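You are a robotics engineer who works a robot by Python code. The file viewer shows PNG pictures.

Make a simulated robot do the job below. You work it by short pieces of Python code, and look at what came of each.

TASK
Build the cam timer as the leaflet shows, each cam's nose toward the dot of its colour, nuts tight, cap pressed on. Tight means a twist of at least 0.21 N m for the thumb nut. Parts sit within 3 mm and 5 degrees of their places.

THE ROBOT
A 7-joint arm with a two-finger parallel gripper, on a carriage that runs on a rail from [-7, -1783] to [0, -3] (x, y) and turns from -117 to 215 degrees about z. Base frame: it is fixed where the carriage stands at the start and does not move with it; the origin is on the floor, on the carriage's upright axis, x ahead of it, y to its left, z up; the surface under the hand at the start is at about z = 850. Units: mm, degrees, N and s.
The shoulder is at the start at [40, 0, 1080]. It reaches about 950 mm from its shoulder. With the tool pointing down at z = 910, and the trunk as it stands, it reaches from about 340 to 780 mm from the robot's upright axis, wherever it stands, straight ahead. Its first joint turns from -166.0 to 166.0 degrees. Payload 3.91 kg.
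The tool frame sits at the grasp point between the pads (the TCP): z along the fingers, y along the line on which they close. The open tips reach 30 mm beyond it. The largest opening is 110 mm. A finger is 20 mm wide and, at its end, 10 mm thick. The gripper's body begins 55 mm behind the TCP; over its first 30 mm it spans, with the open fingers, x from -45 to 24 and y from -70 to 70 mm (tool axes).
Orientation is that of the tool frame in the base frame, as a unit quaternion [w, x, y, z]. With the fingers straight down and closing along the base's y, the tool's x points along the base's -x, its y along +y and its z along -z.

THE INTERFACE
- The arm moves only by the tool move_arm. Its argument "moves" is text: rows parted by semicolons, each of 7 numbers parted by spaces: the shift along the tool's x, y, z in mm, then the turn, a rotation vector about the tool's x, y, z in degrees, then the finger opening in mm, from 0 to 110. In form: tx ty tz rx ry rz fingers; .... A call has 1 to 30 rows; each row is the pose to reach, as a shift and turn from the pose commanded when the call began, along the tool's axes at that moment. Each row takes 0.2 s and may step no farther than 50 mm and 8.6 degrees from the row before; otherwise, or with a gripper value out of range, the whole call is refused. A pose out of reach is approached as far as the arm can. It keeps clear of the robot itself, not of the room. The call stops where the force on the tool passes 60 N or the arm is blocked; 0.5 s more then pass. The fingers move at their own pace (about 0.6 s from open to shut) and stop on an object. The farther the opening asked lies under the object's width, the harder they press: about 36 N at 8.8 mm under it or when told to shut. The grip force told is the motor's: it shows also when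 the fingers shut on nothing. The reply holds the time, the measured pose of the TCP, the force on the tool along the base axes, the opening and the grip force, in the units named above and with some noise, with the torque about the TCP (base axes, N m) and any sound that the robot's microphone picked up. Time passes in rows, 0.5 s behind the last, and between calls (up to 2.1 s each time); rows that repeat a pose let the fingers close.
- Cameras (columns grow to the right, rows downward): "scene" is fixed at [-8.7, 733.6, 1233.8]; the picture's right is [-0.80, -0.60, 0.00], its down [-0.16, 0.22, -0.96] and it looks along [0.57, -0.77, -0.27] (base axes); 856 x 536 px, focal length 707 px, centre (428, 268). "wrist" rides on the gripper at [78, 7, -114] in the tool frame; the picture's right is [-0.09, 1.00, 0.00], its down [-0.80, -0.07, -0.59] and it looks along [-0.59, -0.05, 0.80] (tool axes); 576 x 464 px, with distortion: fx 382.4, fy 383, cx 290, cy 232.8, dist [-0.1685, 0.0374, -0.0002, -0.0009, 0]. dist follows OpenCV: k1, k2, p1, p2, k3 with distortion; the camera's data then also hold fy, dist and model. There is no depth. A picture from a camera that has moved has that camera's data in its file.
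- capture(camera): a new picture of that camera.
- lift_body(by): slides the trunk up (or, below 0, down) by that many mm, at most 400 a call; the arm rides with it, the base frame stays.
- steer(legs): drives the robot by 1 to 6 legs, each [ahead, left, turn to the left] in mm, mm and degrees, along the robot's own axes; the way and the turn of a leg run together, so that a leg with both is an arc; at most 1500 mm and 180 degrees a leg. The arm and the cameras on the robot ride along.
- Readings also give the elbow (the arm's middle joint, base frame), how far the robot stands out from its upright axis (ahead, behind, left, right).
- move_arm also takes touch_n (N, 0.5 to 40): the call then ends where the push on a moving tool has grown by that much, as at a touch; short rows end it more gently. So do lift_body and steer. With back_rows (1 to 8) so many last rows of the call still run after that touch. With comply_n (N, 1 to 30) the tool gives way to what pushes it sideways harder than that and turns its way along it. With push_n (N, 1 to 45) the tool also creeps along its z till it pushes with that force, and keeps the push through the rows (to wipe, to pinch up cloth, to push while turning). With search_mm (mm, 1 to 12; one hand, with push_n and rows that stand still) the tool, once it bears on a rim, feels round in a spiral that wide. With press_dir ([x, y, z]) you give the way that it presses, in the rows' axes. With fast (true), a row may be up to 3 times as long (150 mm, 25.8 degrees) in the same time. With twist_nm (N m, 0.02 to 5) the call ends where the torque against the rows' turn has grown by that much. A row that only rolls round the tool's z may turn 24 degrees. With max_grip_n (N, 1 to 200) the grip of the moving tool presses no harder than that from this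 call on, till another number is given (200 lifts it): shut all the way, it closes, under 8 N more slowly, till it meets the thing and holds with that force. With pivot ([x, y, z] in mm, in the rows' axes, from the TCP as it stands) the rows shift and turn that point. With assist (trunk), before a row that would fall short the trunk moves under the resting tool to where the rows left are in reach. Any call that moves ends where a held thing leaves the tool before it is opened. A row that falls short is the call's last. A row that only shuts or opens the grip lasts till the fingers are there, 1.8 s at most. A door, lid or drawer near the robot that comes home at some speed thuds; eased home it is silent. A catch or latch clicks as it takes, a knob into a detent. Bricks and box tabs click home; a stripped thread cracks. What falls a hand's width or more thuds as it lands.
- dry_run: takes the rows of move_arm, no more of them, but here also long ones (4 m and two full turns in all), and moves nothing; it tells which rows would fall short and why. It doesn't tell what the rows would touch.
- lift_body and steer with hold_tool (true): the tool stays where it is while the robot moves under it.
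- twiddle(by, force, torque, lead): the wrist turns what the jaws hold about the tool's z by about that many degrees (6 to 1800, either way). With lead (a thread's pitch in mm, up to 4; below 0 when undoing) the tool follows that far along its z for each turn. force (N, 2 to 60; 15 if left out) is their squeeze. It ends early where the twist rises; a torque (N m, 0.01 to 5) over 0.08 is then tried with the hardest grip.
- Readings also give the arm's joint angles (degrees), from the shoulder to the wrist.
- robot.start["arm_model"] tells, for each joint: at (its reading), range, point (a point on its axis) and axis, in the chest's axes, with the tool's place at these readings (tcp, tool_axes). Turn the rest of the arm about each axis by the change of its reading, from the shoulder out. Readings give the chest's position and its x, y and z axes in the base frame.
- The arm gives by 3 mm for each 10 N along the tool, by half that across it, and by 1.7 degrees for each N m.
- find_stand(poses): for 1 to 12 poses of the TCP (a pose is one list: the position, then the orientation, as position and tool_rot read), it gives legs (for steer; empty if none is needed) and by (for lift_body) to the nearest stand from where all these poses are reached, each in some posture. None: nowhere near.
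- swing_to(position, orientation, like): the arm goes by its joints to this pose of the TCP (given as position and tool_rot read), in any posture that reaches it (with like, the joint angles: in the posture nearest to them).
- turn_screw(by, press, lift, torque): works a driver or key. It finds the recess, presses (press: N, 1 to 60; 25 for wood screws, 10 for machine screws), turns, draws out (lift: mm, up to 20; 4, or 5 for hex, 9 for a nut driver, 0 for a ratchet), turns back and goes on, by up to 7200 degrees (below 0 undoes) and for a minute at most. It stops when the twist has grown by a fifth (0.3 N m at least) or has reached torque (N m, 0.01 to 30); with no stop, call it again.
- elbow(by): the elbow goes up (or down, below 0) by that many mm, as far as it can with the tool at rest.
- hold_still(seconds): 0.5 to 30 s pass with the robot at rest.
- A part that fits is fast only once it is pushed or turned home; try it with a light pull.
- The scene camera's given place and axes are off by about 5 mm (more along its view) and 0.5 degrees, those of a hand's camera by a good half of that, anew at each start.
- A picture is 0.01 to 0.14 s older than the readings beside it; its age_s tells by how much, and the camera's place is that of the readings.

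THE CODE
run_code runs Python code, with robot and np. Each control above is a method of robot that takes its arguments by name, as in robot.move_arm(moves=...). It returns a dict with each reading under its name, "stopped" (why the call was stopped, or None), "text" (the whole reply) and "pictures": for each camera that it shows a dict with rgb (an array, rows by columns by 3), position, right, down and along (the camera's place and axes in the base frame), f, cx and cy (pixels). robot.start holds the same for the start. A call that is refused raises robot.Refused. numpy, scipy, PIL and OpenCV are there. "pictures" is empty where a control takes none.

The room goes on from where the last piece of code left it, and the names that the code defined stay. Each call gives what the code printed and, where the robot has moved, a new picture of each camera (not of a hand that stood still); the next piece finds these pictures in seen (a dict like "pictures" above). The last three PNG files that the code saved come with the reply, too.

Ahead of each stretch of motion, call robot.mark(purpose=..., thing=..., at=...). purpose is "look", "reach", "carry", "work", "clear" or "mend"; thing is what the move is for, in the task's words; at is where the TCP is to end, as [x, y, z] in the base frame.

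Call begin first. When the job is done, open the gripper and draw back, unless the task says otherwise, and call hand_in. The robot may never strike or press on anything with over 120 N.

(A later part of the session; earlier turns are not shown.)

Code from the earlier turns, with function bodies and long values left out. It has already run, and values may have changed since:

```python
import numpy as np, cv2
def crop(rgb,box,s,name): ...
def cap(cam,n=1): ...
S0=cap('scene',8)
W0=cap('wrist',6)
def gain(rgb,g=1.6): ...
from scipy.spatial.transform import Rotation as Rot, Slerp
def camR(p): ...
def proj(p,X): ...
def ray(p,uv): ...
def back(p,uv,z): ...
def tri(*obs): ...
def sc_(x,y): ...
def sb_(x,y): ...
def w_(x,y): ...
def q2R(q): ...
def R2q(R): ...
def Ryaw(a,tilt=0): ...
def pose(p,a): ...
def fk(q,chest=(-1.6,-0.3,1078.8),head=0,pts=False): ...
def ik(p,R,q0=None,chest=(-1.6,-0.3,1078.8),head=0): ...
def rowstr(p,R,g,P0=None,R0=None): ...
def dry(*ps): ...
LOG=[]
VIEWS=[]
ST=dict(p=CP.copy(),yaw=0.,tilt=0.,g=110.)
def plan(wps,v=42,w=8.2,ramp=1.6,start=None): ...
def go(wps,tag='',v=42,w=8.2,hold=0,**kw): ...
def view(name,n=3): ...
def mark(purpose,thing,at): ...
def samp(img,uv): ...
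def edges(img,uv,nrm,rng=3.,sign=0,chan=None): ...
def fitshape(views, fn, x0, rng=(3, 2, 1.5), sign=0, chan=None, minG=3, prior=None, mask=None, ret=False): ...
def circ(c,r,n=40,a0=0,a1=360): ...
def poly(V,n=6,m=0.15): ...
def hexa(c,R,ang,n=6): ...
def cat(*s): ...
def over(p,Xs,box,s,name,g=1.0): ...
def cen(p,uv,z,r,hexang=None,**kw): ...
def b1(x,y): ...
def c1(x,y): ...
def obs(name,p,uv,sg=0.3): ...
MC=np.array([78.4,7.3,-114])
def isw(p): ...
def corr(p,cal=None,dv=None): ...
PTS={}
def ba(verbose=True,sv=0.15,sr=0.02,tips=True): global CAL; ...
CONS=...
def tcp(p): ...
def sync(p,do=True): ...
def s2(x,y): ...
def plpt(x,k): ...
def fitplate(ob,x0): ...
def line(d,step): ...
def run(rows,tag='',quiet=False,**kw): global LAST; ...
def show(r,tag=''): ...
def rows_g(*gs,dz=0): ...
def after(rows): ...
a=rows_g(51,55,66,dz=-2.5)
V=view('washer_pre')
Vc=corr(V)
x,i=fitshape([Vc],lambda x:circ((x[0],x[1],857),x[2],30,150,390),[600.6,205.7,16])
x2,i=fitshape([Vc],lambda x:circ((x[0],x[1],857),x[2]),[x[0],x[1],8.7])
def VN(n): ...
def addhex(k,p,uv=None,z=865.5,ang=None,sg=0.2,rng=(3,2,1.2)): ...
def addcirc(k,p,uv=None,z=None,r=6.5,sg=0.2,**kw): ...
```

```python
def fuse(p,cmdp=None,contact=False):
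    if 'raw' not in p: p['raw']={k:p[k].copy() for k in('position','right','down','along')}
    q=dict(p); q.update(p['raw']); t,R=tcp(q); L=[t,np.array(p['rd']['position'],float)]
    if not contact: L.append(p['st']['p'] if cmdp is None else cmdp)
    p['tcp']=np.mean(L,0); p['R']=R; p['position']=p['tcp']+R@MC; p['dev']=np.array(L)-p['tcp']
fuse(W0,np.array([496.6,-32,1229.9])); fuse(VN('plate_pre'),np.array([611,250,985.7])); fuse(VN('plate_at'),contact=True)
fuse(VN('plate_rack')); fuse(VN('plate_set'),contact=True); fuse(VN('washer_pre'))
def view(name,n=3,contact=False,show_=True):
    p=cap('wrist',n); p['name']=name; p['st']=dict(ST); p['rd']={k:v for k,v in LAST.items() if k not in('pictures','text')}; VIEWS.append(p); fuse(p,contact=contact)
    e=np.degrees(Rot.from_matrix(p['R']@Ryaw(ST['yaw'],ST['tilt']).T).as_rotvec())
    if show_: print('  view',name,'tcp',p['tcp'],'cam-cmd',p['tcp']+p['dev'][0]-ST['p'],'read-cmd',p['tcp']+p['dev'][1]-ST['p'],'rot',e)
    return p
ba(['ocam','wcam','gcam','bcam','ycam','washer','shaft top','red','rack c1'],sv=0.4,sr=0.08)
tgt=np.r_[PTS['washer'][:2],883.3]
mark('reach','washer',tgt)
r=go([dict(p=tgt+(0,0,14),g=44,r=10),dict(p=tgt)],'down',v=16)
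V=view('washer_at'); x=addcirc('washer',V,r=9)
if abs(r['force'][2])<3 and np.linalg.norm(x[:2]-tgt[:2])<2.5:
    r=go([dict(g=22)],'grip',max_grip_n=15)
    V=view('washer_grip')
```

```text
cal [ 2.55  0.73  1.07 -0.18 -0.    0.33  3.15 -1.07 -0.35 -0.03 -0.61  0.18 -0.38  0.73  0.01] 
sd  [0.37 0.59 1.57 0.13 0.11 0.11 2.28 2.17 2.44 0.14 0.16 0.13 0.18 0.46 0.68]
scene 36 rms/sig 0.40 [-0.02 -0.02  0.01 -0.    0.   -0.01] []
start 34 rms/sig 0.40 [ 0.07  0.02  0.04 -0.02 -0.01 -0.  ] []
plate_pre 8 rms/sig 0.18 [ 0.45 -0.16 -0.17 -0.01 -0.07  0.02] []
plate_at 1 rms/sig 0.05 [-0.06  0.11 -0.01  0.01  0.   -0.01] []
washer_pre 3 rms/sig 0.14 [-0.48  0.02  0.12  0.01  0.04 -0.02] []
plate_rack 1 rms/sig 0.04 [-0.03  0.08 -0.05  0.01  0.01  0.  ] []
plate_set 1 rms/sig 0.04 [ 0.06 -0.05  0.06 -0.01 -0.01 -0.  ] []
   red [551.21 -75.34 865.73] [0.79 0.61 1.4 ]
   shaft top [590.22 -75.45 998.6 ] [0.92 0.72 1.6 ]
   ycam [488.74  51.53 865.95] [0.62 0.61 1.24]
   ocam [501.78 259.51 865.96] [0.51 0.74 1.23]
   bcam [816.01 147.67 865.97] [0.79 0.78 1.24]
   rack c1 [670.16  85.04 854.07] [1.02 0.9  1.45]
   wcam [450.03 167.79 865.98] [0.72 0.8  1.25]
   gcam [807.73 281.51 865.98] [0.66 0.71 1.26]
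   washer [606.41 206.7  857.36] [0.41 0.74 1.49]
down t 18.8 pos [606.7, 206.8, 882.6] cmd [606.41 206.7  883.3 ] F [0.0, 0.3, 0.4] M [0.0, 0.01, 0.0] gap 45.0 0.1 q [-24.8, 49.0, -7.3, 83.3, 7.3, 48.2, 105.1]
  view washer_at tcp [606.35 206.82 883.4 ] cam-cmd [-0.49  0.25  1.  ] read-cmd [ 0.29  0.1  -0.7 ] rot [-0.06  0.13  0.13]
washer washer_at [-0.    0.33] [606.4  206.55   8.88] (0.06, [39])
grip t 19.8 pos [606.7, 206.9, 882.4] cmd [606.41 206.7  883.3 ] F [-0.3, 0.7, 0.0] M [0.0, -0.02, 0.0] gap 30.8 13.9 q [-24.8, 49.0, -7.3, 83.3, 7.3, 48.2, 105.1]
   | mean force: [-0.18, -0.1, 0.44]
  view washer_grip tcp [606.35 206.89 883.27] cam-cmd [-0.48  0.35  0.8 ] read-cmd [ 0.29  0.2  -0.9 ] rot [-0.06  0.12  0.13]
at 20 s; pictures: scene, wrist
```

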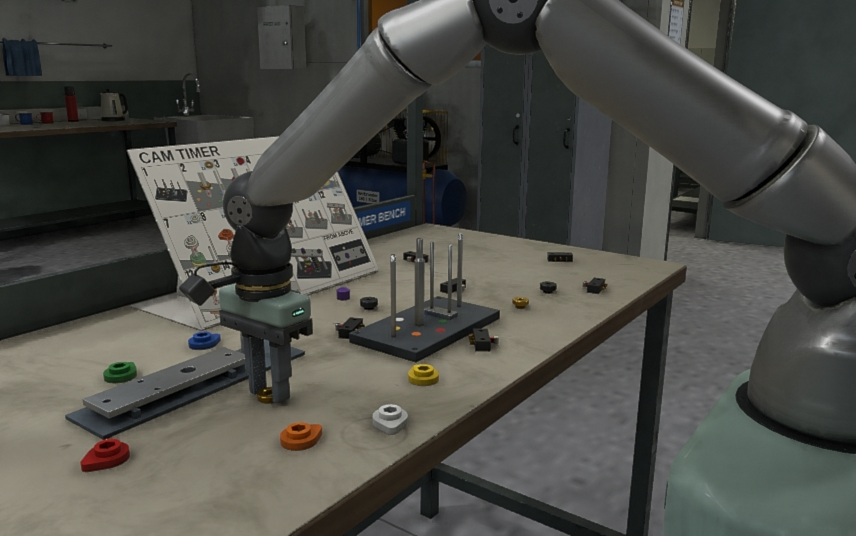

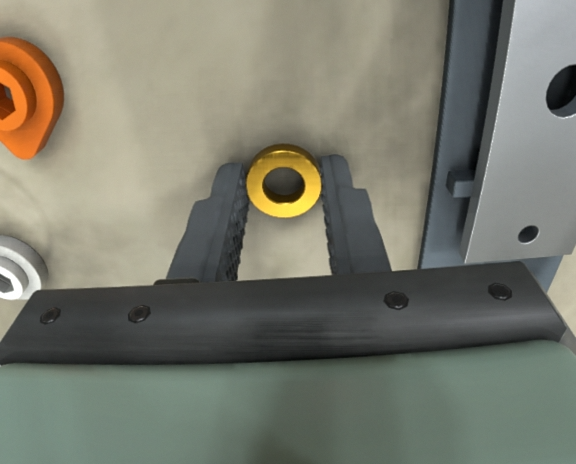

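```python
mark('carry','washer onto the shaft',(590.3,-75.5,950))
r=go([dict(z=1000,r=80),dict(p=(594,60,1055),r=50),dict(p=(590.5,-10,1055))],'carry')
V=view('base1')
crop(V['rgb'],(120,0,450,290),4.4,'a.png')
```

```text
carry t 22.3 pos [592.2, -11.6, 1054.6] cmd [ 590.5  -10.  1055. ] F [0.5, 0.5, 0.2] M [0.01, 0.03, -0.02] gap 30.7 13.7 q [-7.8, 29.1, -12.4, 89.5, 6.7, 62.2, 83.8]
  view base1 tcp [ 590.98  -10.93 1054.8 ] cam-cmd [-0.25 -1.2  -0.2 ] read-cmd [ 1.7 -1.6 -0.4] rot [-0.14  0.05  0.11]
at 22 s; pictures: scene, wrist, a.png
```

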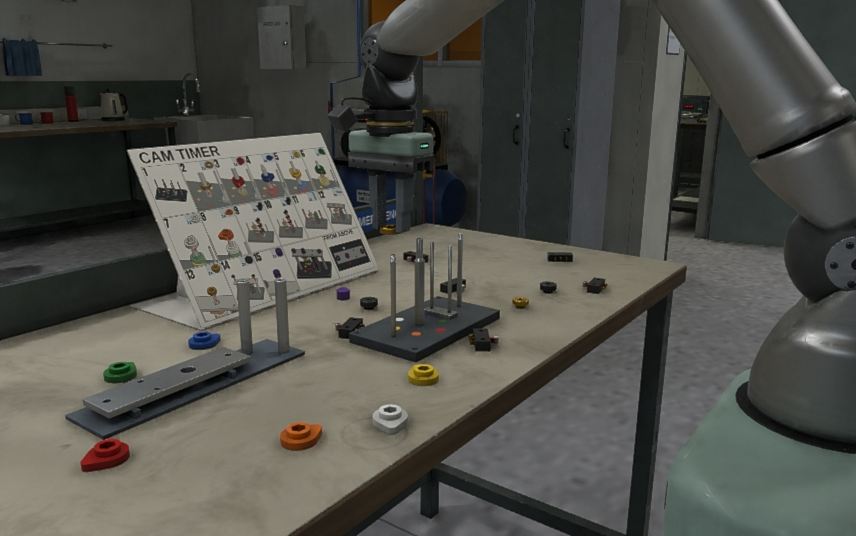

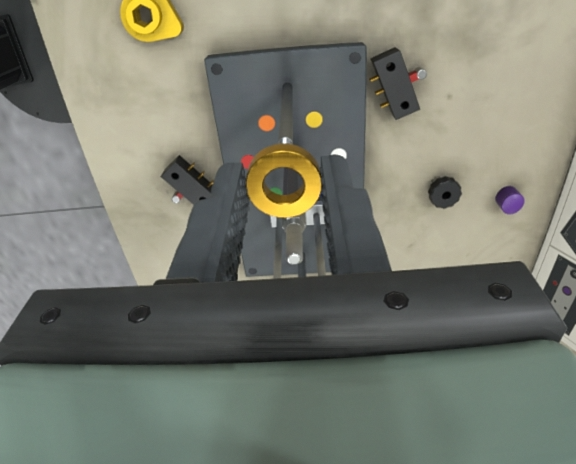

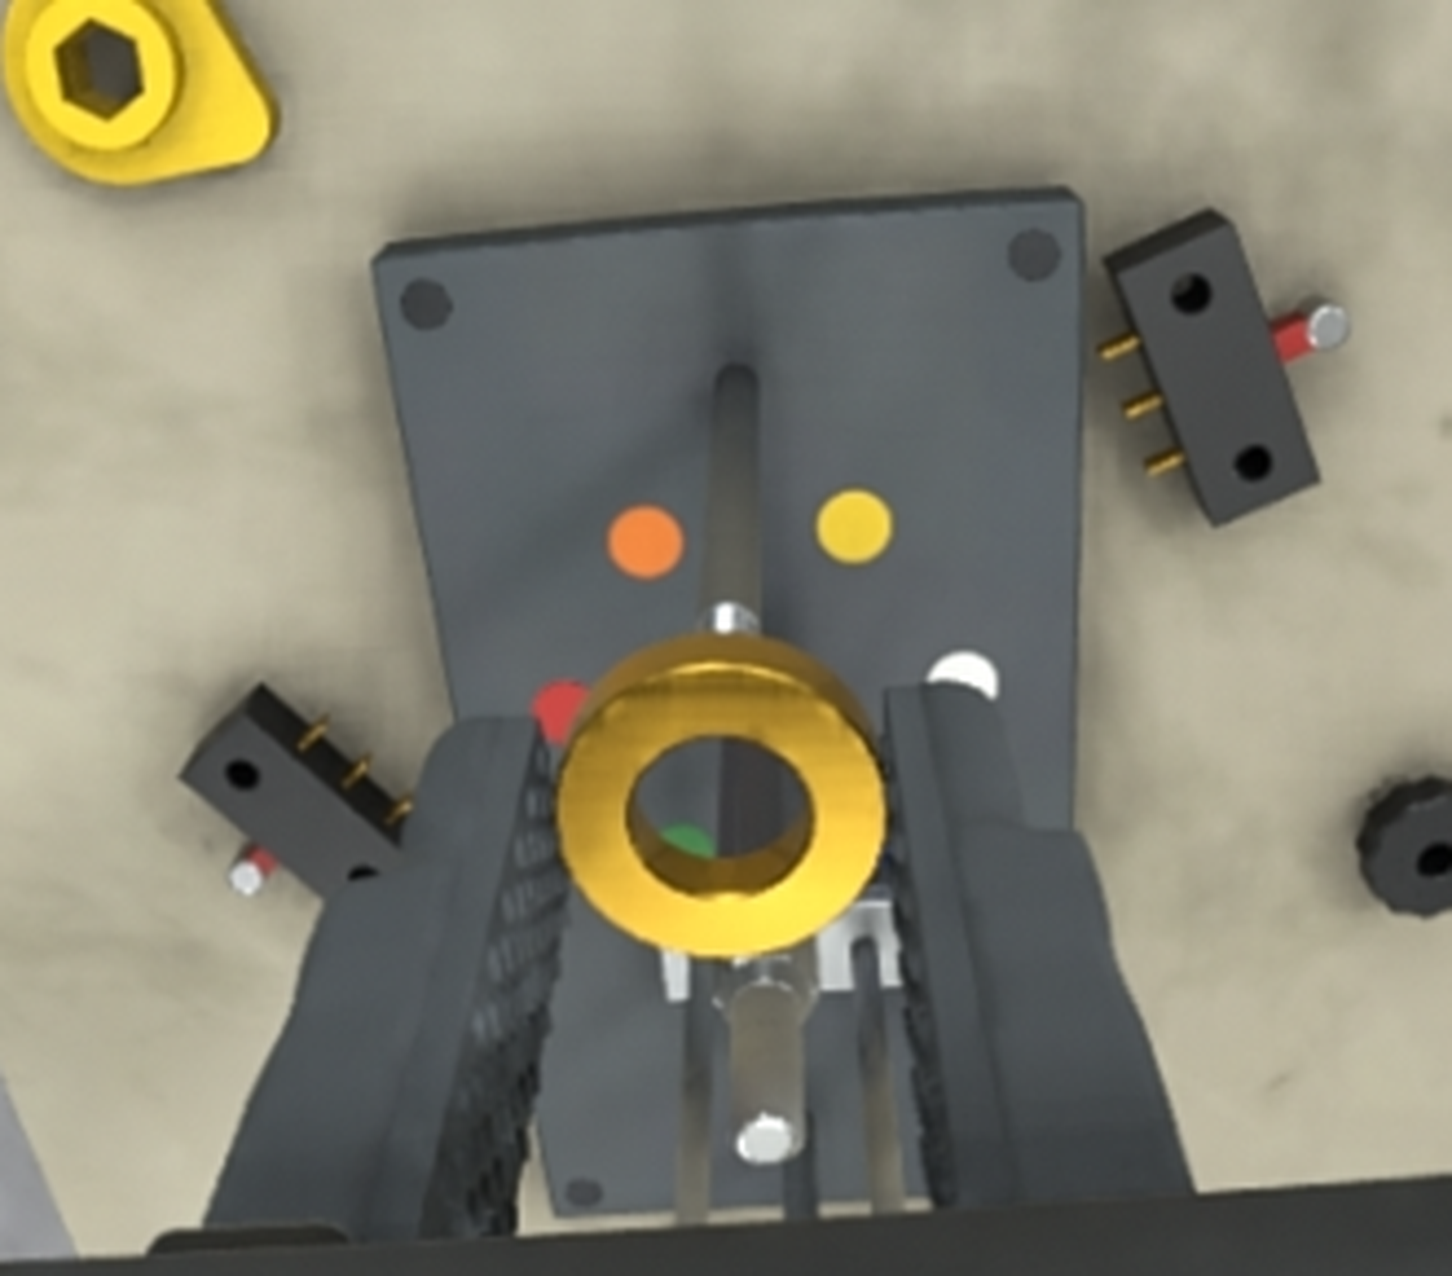

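```python
def cz(box,s): return lambda x,y: np.array([box[0]+x/s-.5,box[1]+y/s-.5])
B1=VN('base1'); f=cz((120,0),4.4); f0=cz((130,10),6)
addcirc('orange',B1,f(646,541)); addcirc('yellow',B1,f(854,526),865.7); addcirc('yellow',W0,f0(953,751),865.7,rng=(1.5,1)); addcirc('blue',W0,f0(650,776),865.7,rng=(1.5,1))
for k,a,b in(('scrA',f(426,304),f0(1153,402)),('scrB',f(1034,254),f0(1172,874)),('scrC',f(584,1192),f0(170,499))):
    addcirc(k,B1,a,865.7,4,rng=(1.5,1),minG=1); addcirc(k,W0,b,865.7,4,rng=(1.5,1),minG=1,sg=.3)
addhex('ycam',B1,ang=27)
obs('shaft top',B1,f(767,1138),.3); obs('shaft top',W0,f0(737,957),.3)
obs('c1',B1,f(373,262),.4); obs('c3',B1,f(1084,204),.4); obs('c1',W0,f0(1192,360),.4); obs('c3',W0,f0(1212,903),.4); obs('c2',W0,f0(126,466),.4)
addcirc('swE1',B1,f(1191,293),865.5,3.2,rng=(1.5,1)); addcirc('swE2',B1,f(1253,463),865.5,3.2,rng=(1.5,1)); addcirc('swE1',W0,f0(1141,986),865.5,3.2,rng=(1.5,1)); addcirc('swE2',W0,f0(1010,1043),865.5,3.2,rng=(1.5,1))
addcirc('sw h',B1,f(241,774),865.5,3.2,rng=(1.5,1)); addcirc('sw h',W0,f0(686,163),865.5,3.2,rng=(1.5,1)); addcirc('sw h2',W0,f0(565,283),865.5,3.2,rng=(1.5,1))
addcirc('nut2',B1,f(1438,859),r=3.5,rng=(1.5,1),sg=.4)
addhex('ocam',VN('washer_pre'),ang=-100)
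CONS[0]=lambda D:np.diff([D[k][2] for k in('red','orange','green','white','yellow')])/0.1
ba(['ocam','ycam','washer','shaft top','red','orange','yellow','green','white','postL top','scrA','scrB','scrC','swE1','swE2','sw h','sw h2','nut2'],sv=0.4,sr=0.08)
sh=PTS['shaft top']
r=go([dict(p=(sh[0],sh[1],1050),r=12),dict(z=1036)],'over',v=30)
V=view('base2')
crop(V['rgb'],(120,0,450,290),4.4,'a.png')
```

```text
orange base1 [-0.07  0.3 ] [571.03 -42.72   6.77] (0.02, [40])
yellow base1 [0.07 0.21] [609.97 -42.87   6.81] (0.03, [40])
yellow start [0.02 0.11] [609.8  -41.67   6.92] (0.03, [40])
blue start [0.   0.15] [ 609.8  -109.04    6.21] (0.04, [40])
scrA base1 [-0.07  0.22] [537.59   4.52   4.49] (0.06, [40])
scrA start [0.19 0.25] [537.4    5.63   4.72] (0.07, [40])
scrB base1 [0.06 0.31] [643.62   4.3    4.54] (0.09, [40])
scrB start [0.09 0.27] [643.37   5.32   4.48] (0.06, [40])
scrC base1 [0.01 0.28] [ 537.01 -202.7     4.51] (0.08, [35])
scrC start [-0.05  0.17] [ 537.02 -201.26    4.36] (0.04, [40])
ycam base1 [0.93 1.4 ] [489.04  50.43   8.4   27.15] (0.03, [36])
swE1 base1 [0.05 0.24] [671.34  -3.77   3.45] (0.07, [40])
swE2 base1 [0.2  0.11] [684.42 -35.24   3.27] (0.07, [40])
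swE1 start [0.18 0.06] [671.12  -2.73   3.03] (0.03, [40])
swE2 start [0.19 0.18] [683.98 -34.29   2.93] (0.02, [40])
sw h base1 [0.36 0.23] [482.72 -84.09   3.29] (0.03, [40])
sw h start [-0.01  0.09] [482.58 -82.87   3.48] (0.02, [40])
sw h2 start [-0.01 -0.06] [ 502.84 -110.11    3.35] (0.04, [40])
nut2 base1 [-0.3   0.28] [ 730.86 -122.94    4.12] (0.07, [40])
ocam washer_pre [ 0.05 -0.02] [501.5  259.45   8.51 -99.82] (0.06, [36])
cal [ 2.5   0.8   0.63 -0.19 -0.01  0.35  3.76 -1.26 -1.31 -0.04 -0.58  0.22 -0.34  0.86  0.04] 
sd  [0.34 0.53 1.37 0.11 0.11 0.09 2.13 2.02 1.98 0.13 0.14 0.12 0.18 0.39 0.68]
scene 36 rms/sig 0.44 [-0.03 -0.02  0.01 -0.    0.   -0.01] []
start 40 rms/sig 0.44 [ 0.13 -0.11  0.18 -0.04 -0.03 -0.  ] []
base1 13 rms/sig 0.26 [-0.15  0.32 -0.06  0.05  0.02 -0.02] []
plate_pre 8 rms/sig 0.19 [ 0.44 -0.24 -0.18 -0.02 -0.06  0.02] []
plate_at 1 rms/sig 0.03 [-0.02  0.07 -0.03  0.01 -0.   -0.01] []
washer_pre 3 rms/sig 0.14 [-0.45 -0.09  0.1  -0.    0.04 -0.01] []
plate_rack 1 rms/sig 0.04 [-0.03  0.09 -0.06  0.01  0.01  0.  ] []
plate_set 1 rms/sig 0.03 [ 0.06 -0.04  0.05 -0.01 -0.01  0.  ] []
washer_at 1 rms/sig 0.02 [ 0.05  0.03 -0.02  0.   -0.    0.  ] []
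   red [551.18 -75.59 866.16] [0.57 0.57 1.25]
   orange [570.82 -41.81 866.16] [0.48 0.52 1.25]
   green [ 570.72 -109.21  866.17] [0.62 0.6  1.25]
   white [628.89 -75.26 866.17] [0.86 0.83 1.25]
   postL top [590.19 -13.69 987.57] [0.71 0.65 1.42]
   shaft top [590.23 -75.7  999.03] [0.46 0.52 1.19]
   nut2 [ 730.65 -122.42  866.82] [0.99 0.98 1.74]
   ycam [488.79  51.3  865.99] [0.45 0.55 1.15]
   ocam [501.61 259.51 866.02] [0.45 0.64 1.14]
   sw h [482.51 -83.19 865.8 ] [0.58 0.6  1.28]
   sw h2 [ 502.7  -110.35  866.32] [0.64 0.64 1.49]
   washer [606.46 206.66 857.43] [0.32 0.69 1.4 ]
   yellow [609.72 -41.92 866.17] [0.49 0.51 1.26]
   scrA [537.35   5.39 866.04] [0.46 0.53 1.41]
   scrB [643.37   5.16 865.99] [0.5  0.54 1.74]
   scrC [ 536.9  -201.4   866.31] [0.74 0.86 1.59]
   swE1 [671.06  -2.88 865.9 ] [0.56 0.54 1.65]
   swE2 [684.25 -34.48 865.41] [0.63 0.58 1.64]
over t 23.8 pos [590.3, -76.5, 1037.0] cmd [ 590.23  -75.7  1036.  ] F [-0.1, -0.8, -1.0] M [-0.05, 0.01, -0.05] gap 30.7 13.7 q [-1.5, 31.0, -13.3, 89.5, 7.7, 60.5, 76.3]
  view base2 tcp [ 590.17  -76.44 1036.72] cam-cmd [-0.24 -1.41  1.17] read-cmd [ 0.07 -0.8   1.  ] rot [ 0.04  0.18 -0.05]
at 24 s; pictures: scene, wrist, a.png
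```

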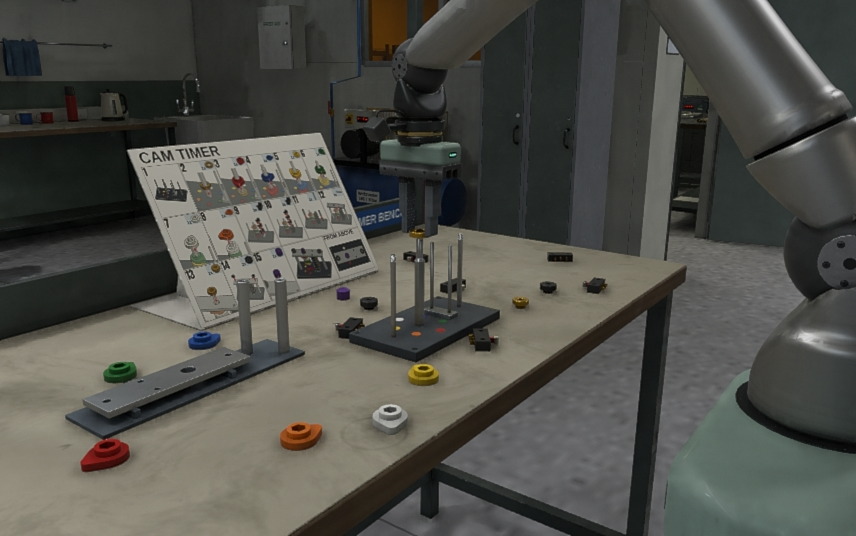

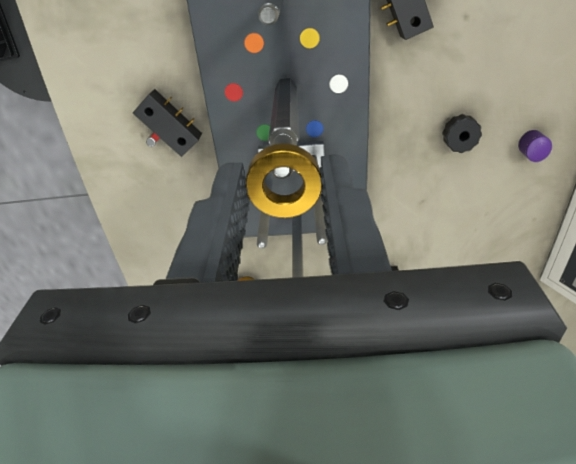

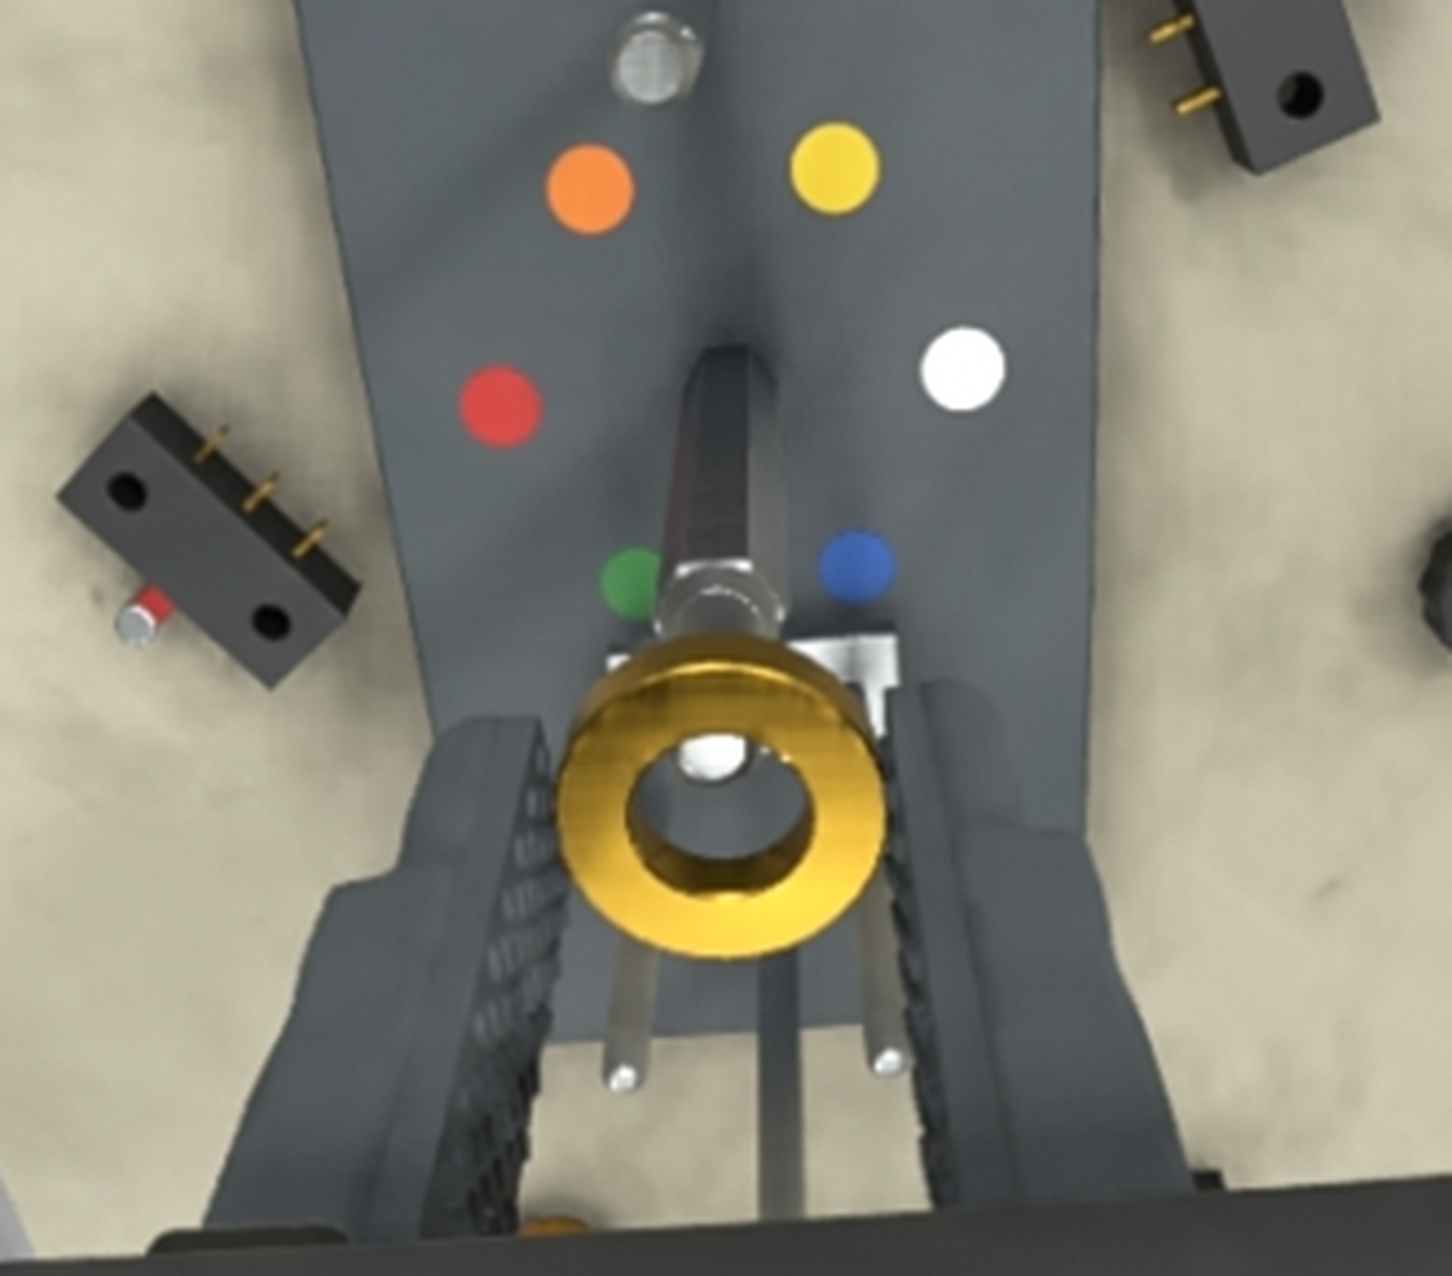

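```python
B2=VN('base2')
for k in('red','orange','yellow','white'): addcirc(k,B2)
addcirc('blue',B2,f(857,567),866.1)
x,i=fitshape([corr(B2)],lambda x:circ((x[0],x[1],866.1),x[2],24,60,300),[570.7,-109.2,6.5]); obs('green',B2,proj(corr(B2),(x[0],x[1],866.1))[0],.3); print(x,i)
for k in('swE2','sw h','sw h2'): addcirc(k,B2,r=3.2,rng=(2,1))
addcirc('nut2',B2,r=3.5,rng=(2,1),sg=.4)
obs('postL top',B2,f(654,66),.3); obs('postL top',W0,f0(1103,903),.4)
obs('rodnear top',B2,f(624,1078),.4); obs('rodfar top',B2,f(888,1061),.4); obs('rodnear top',W0,f0(416,850),.4); obs('rodfar top',W0,f0(457,1020),.4)
obs('shaft top',B2,f(714,750),.6)
DOT={'white':0,'yellow':60,'orange':120,'red':180,'green':240,'blue':300}
def dotcon(D):
    P=np.array([D[k] for k in DOT]); c=P.mean(0); z=(P[:,0]-c[0])+1j*(P[:,1]-c[1]); e=np.exp(1j*np.radians(list(DOT.values()))); a=(z/e).mean(); r=z-a*e
    return np.r_[r.real,r.imag,P[:,2]-c[2],(D['shaft top']-c)[:2]]/0.05
CONS[0]=dotcon
CONS.append(lambda D:np.array([D['rodnear top'][2]-D['rodfar top'][2],D['postL top'][2]-D['postR top'][2]])/0.1)
ba(['shaft top','red','white','postL top','postR top','rodnear top','rodfar top','nut2'],sv=0.4,sr=0.08)
def inhand(p,zt,fn,x0,**kw):
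    # fit a shape held level in the hand; zt: height of its face relative to the TCP (base z)
    pc=corr(p); t=p['tcp']+(p['dv'][:3] if 'dv' in p else 0); z=t[2]+zt
    x,i=fitshape([pc],lambda x:fn((x[0],x[1],z),*x[2:]),x0,**kw); return x,i,t
x,i,t=inhand(B2,PTS['washer'][2]-883.3,circ,[590.2,-76.4,8.9]); print('washer',x,i,'tcp',t,'to shaft',PTS['shaft top'][:2]-x[:2])
Bc=corr(B2); sh=PTS['shaft top']
over(Bc,[(hexa((sh[0],sh[1],z),8.1,0)[0],c) for z,c in((866.1,(255,0,0)),(970,(0,255,0)))]+[(circ((sh[0],sh[1],sh[2]),4)[0],(0,0,255))],(240,60,330,200),10,'a.png',1.3)
over(corr(S0),[(np.array([[sh[0],sh[1],z] for z in range(960,1001,5)]),(255,0,0))],(385,225,475,300),14,'b.png',1.5)
```

```text
red base2 [-1.9  -1.14] [549.9  -74.59   6.72] (0.03, [40])
orange base2 [-1.96 -1.06] [569.54 -40.95   6.75] (0.05, [40])
yellow base2 [-1.86 -1.1 ] [608.48 -41.08   6.8 ] (0.03, [40])
white base2 [-1.45 -0.53] [627.83 -74.8    6.89] (0.03, [40])
blue base2 [-0.06  0.06] [ 608.2  -108.48    6.56] (0.07, [40])
[ 569.3  -108.49    6.56] (0.06, [24])
swE2 base2 [-1.97 -1.1 ] [682.81 -33.71   3.48] (0.04, [35])
sw h base2 [-1.78 -1.09] [481.32 -82.16   3.35] (0.07, [40])
sw h2 base2 [-1.46 -1.22] [ 501.76 -109.19    3.37] (0.04, [40])
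nut2 base2 [-1.63 -1.24] [ 729.08 -121.29    4.22] (0.07, [40])
cal [ 2.5   0.75  0.69 -0.17 -0.01  0.29  2.96 -1.26 -1.3  -0.04 -0.63  0.2  -0.36  0.85  0.04] 
sd  [0.27 0.51 1.2  0.09 0.08 0.08 1.97 1.96 1.69 0.13 0.14 0.11 0.17 0.34 0.68]
scene 36 rms/sig 0.46 [-0.02 -0.02  0.01 -0.    0.   -0.01] []
start 41 rms/sig 0.48 [ 0.04  0.01  0.07 -0.04  0.   -0.02] []
base2 14 rms/sig 0.41 [ 0.39 -0.18  0.06 -0.08 -0.08  0.05] []
base1 13 rms/sig 0.27 [-0.38  0.31 -0.07  0.09  0.04 -0.04] []
plate_pre 8 rms/sig 0.19 [ 0.43 -0.2  -0.18 -0.02 -0.06  0.02] []
plate_at 1 rms/sig 0.03 [-0.04  0.07 -0.01  0.01  0.   -0.01] []
washer_pre 3 rms/sig 0.13 [-0.48 -0.04  0.13  0.    0.04 -0.02] []
plate_rack 1 rms/sig 0.04 [-0.04  0.08 -0.05  0.01  0.01  0.  ] []
plate_set 1 rms/sig 0.04 [ 0.06 -0.05  0.06 -0.01 -0.01 -0.  ] []
washer_at 1 rms/sig 0.02 [ 0.02  0.03 -0.02  0.   -0.    0.  ] []
   red [550.92 -75.31 866.29] [0.4  0.47 1.16]
   white [628.78 -75.54 866.29] [0.41 0.46 1.16]
   postL top [590.36 -13.56 987.7 ] [0.34 0.47 1.2 ]
   shaft top [589.86 -75.44 999.29] [0.39 0.46 1.11]
   rodfar top [ 606.43 -130.28  981.49] [0.48 0.57 1.15]
   rodnear top [ 572.76 -130.36  981.5 ] [0.47 0.57 1.15]
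   postR top [ 588.58 -181.16  987.71] [1.52 2.01 1.2 ]
   nut2 [ 730.11 -122.17  867.06] [0.81 0.83 1.63]
washer [590.66 -77.46   8.98] (0.12, [38]) tcp [ 590.56  -76.61 1036.78] to shaft [-0.8   2.02]
at 24 s; pictures: a.png, b.png
```

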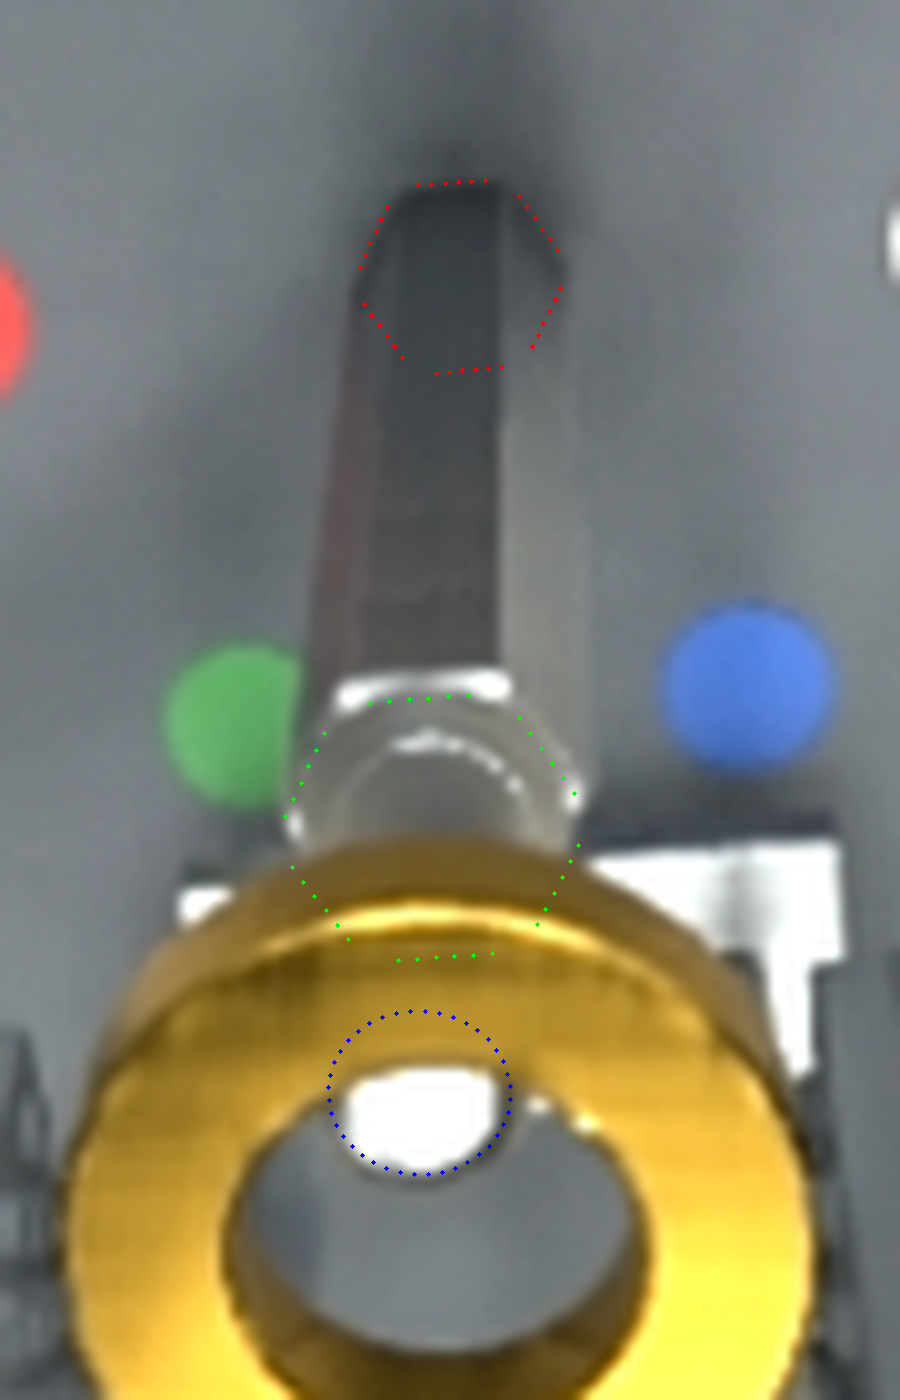

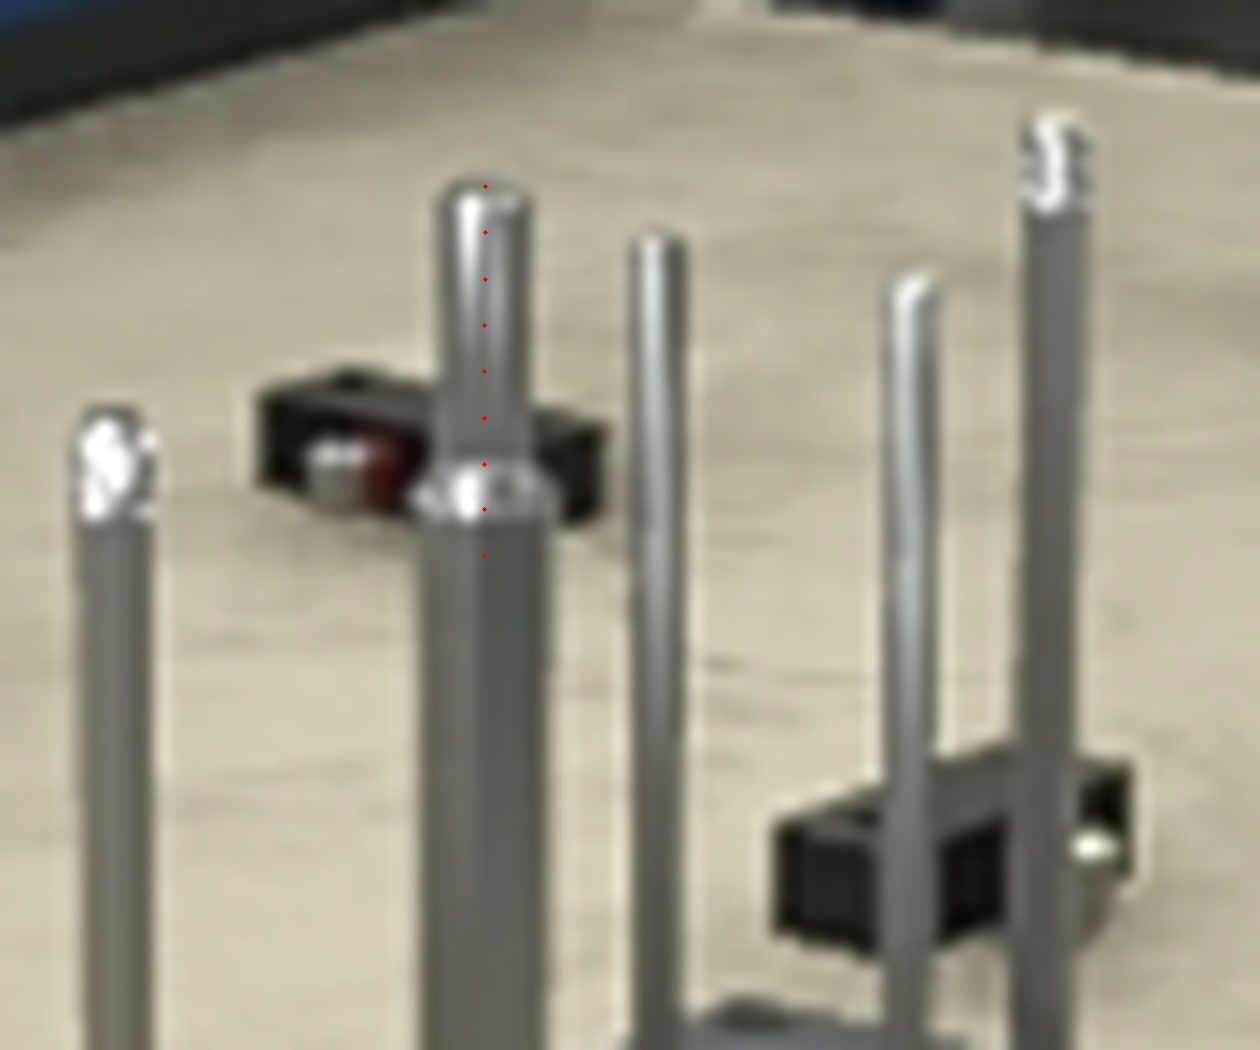

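```python
def guarded(d0,z,step=5,**kw):
    # short sideways correction d0 blended into a straight descent to height z
    s=np.r_[ST['p'],ST['yaw'],ST['tilt'],ST['g']]; d=np.zeros(6); d[:len(d0)]=d0
    n=max(int(np.ceil((s[2]-z)/step)),1); o=[]
    for i in range(n):
        x=s+d*min(1,(i+1)/kw.get('nb',1)); x[2]=s[2]+(z-s[2])*(i+1)/n; o.append(x)
    return np.array(o)
r=run(guarded((-0.8,1.8),948),'slide',touch_n=7)
V=view('base3')
crop(V['rgb'],(120,0,450,290),4.4,'a.png')
S5=cap('scene',3); crop(gain(S5['rgb']),(350,200,510,360),8,'b.png')
```

```text
slide t 27.7 pos [588.8, -73.5, 947.3] cmd [589.43 -73.9  948.  ] F [-0.3, -1.2, -1.0] M [-0.01, 0.01, -0.03] gap 30.7 14.0 q [0.0, 37.3, -10.6, 94.3, 8.3, 49.2, 76.1]
  view base3 tcp [589.06 -73.92 947.97] cam-cmd [-0.47 -0.46  0.6 ] read-cmd [-0.63  0.4  -0.7 ] rot [-0.13  0.16 -0.01]
at 28 s; pictures: scene, wrist, a.png, b.png
```

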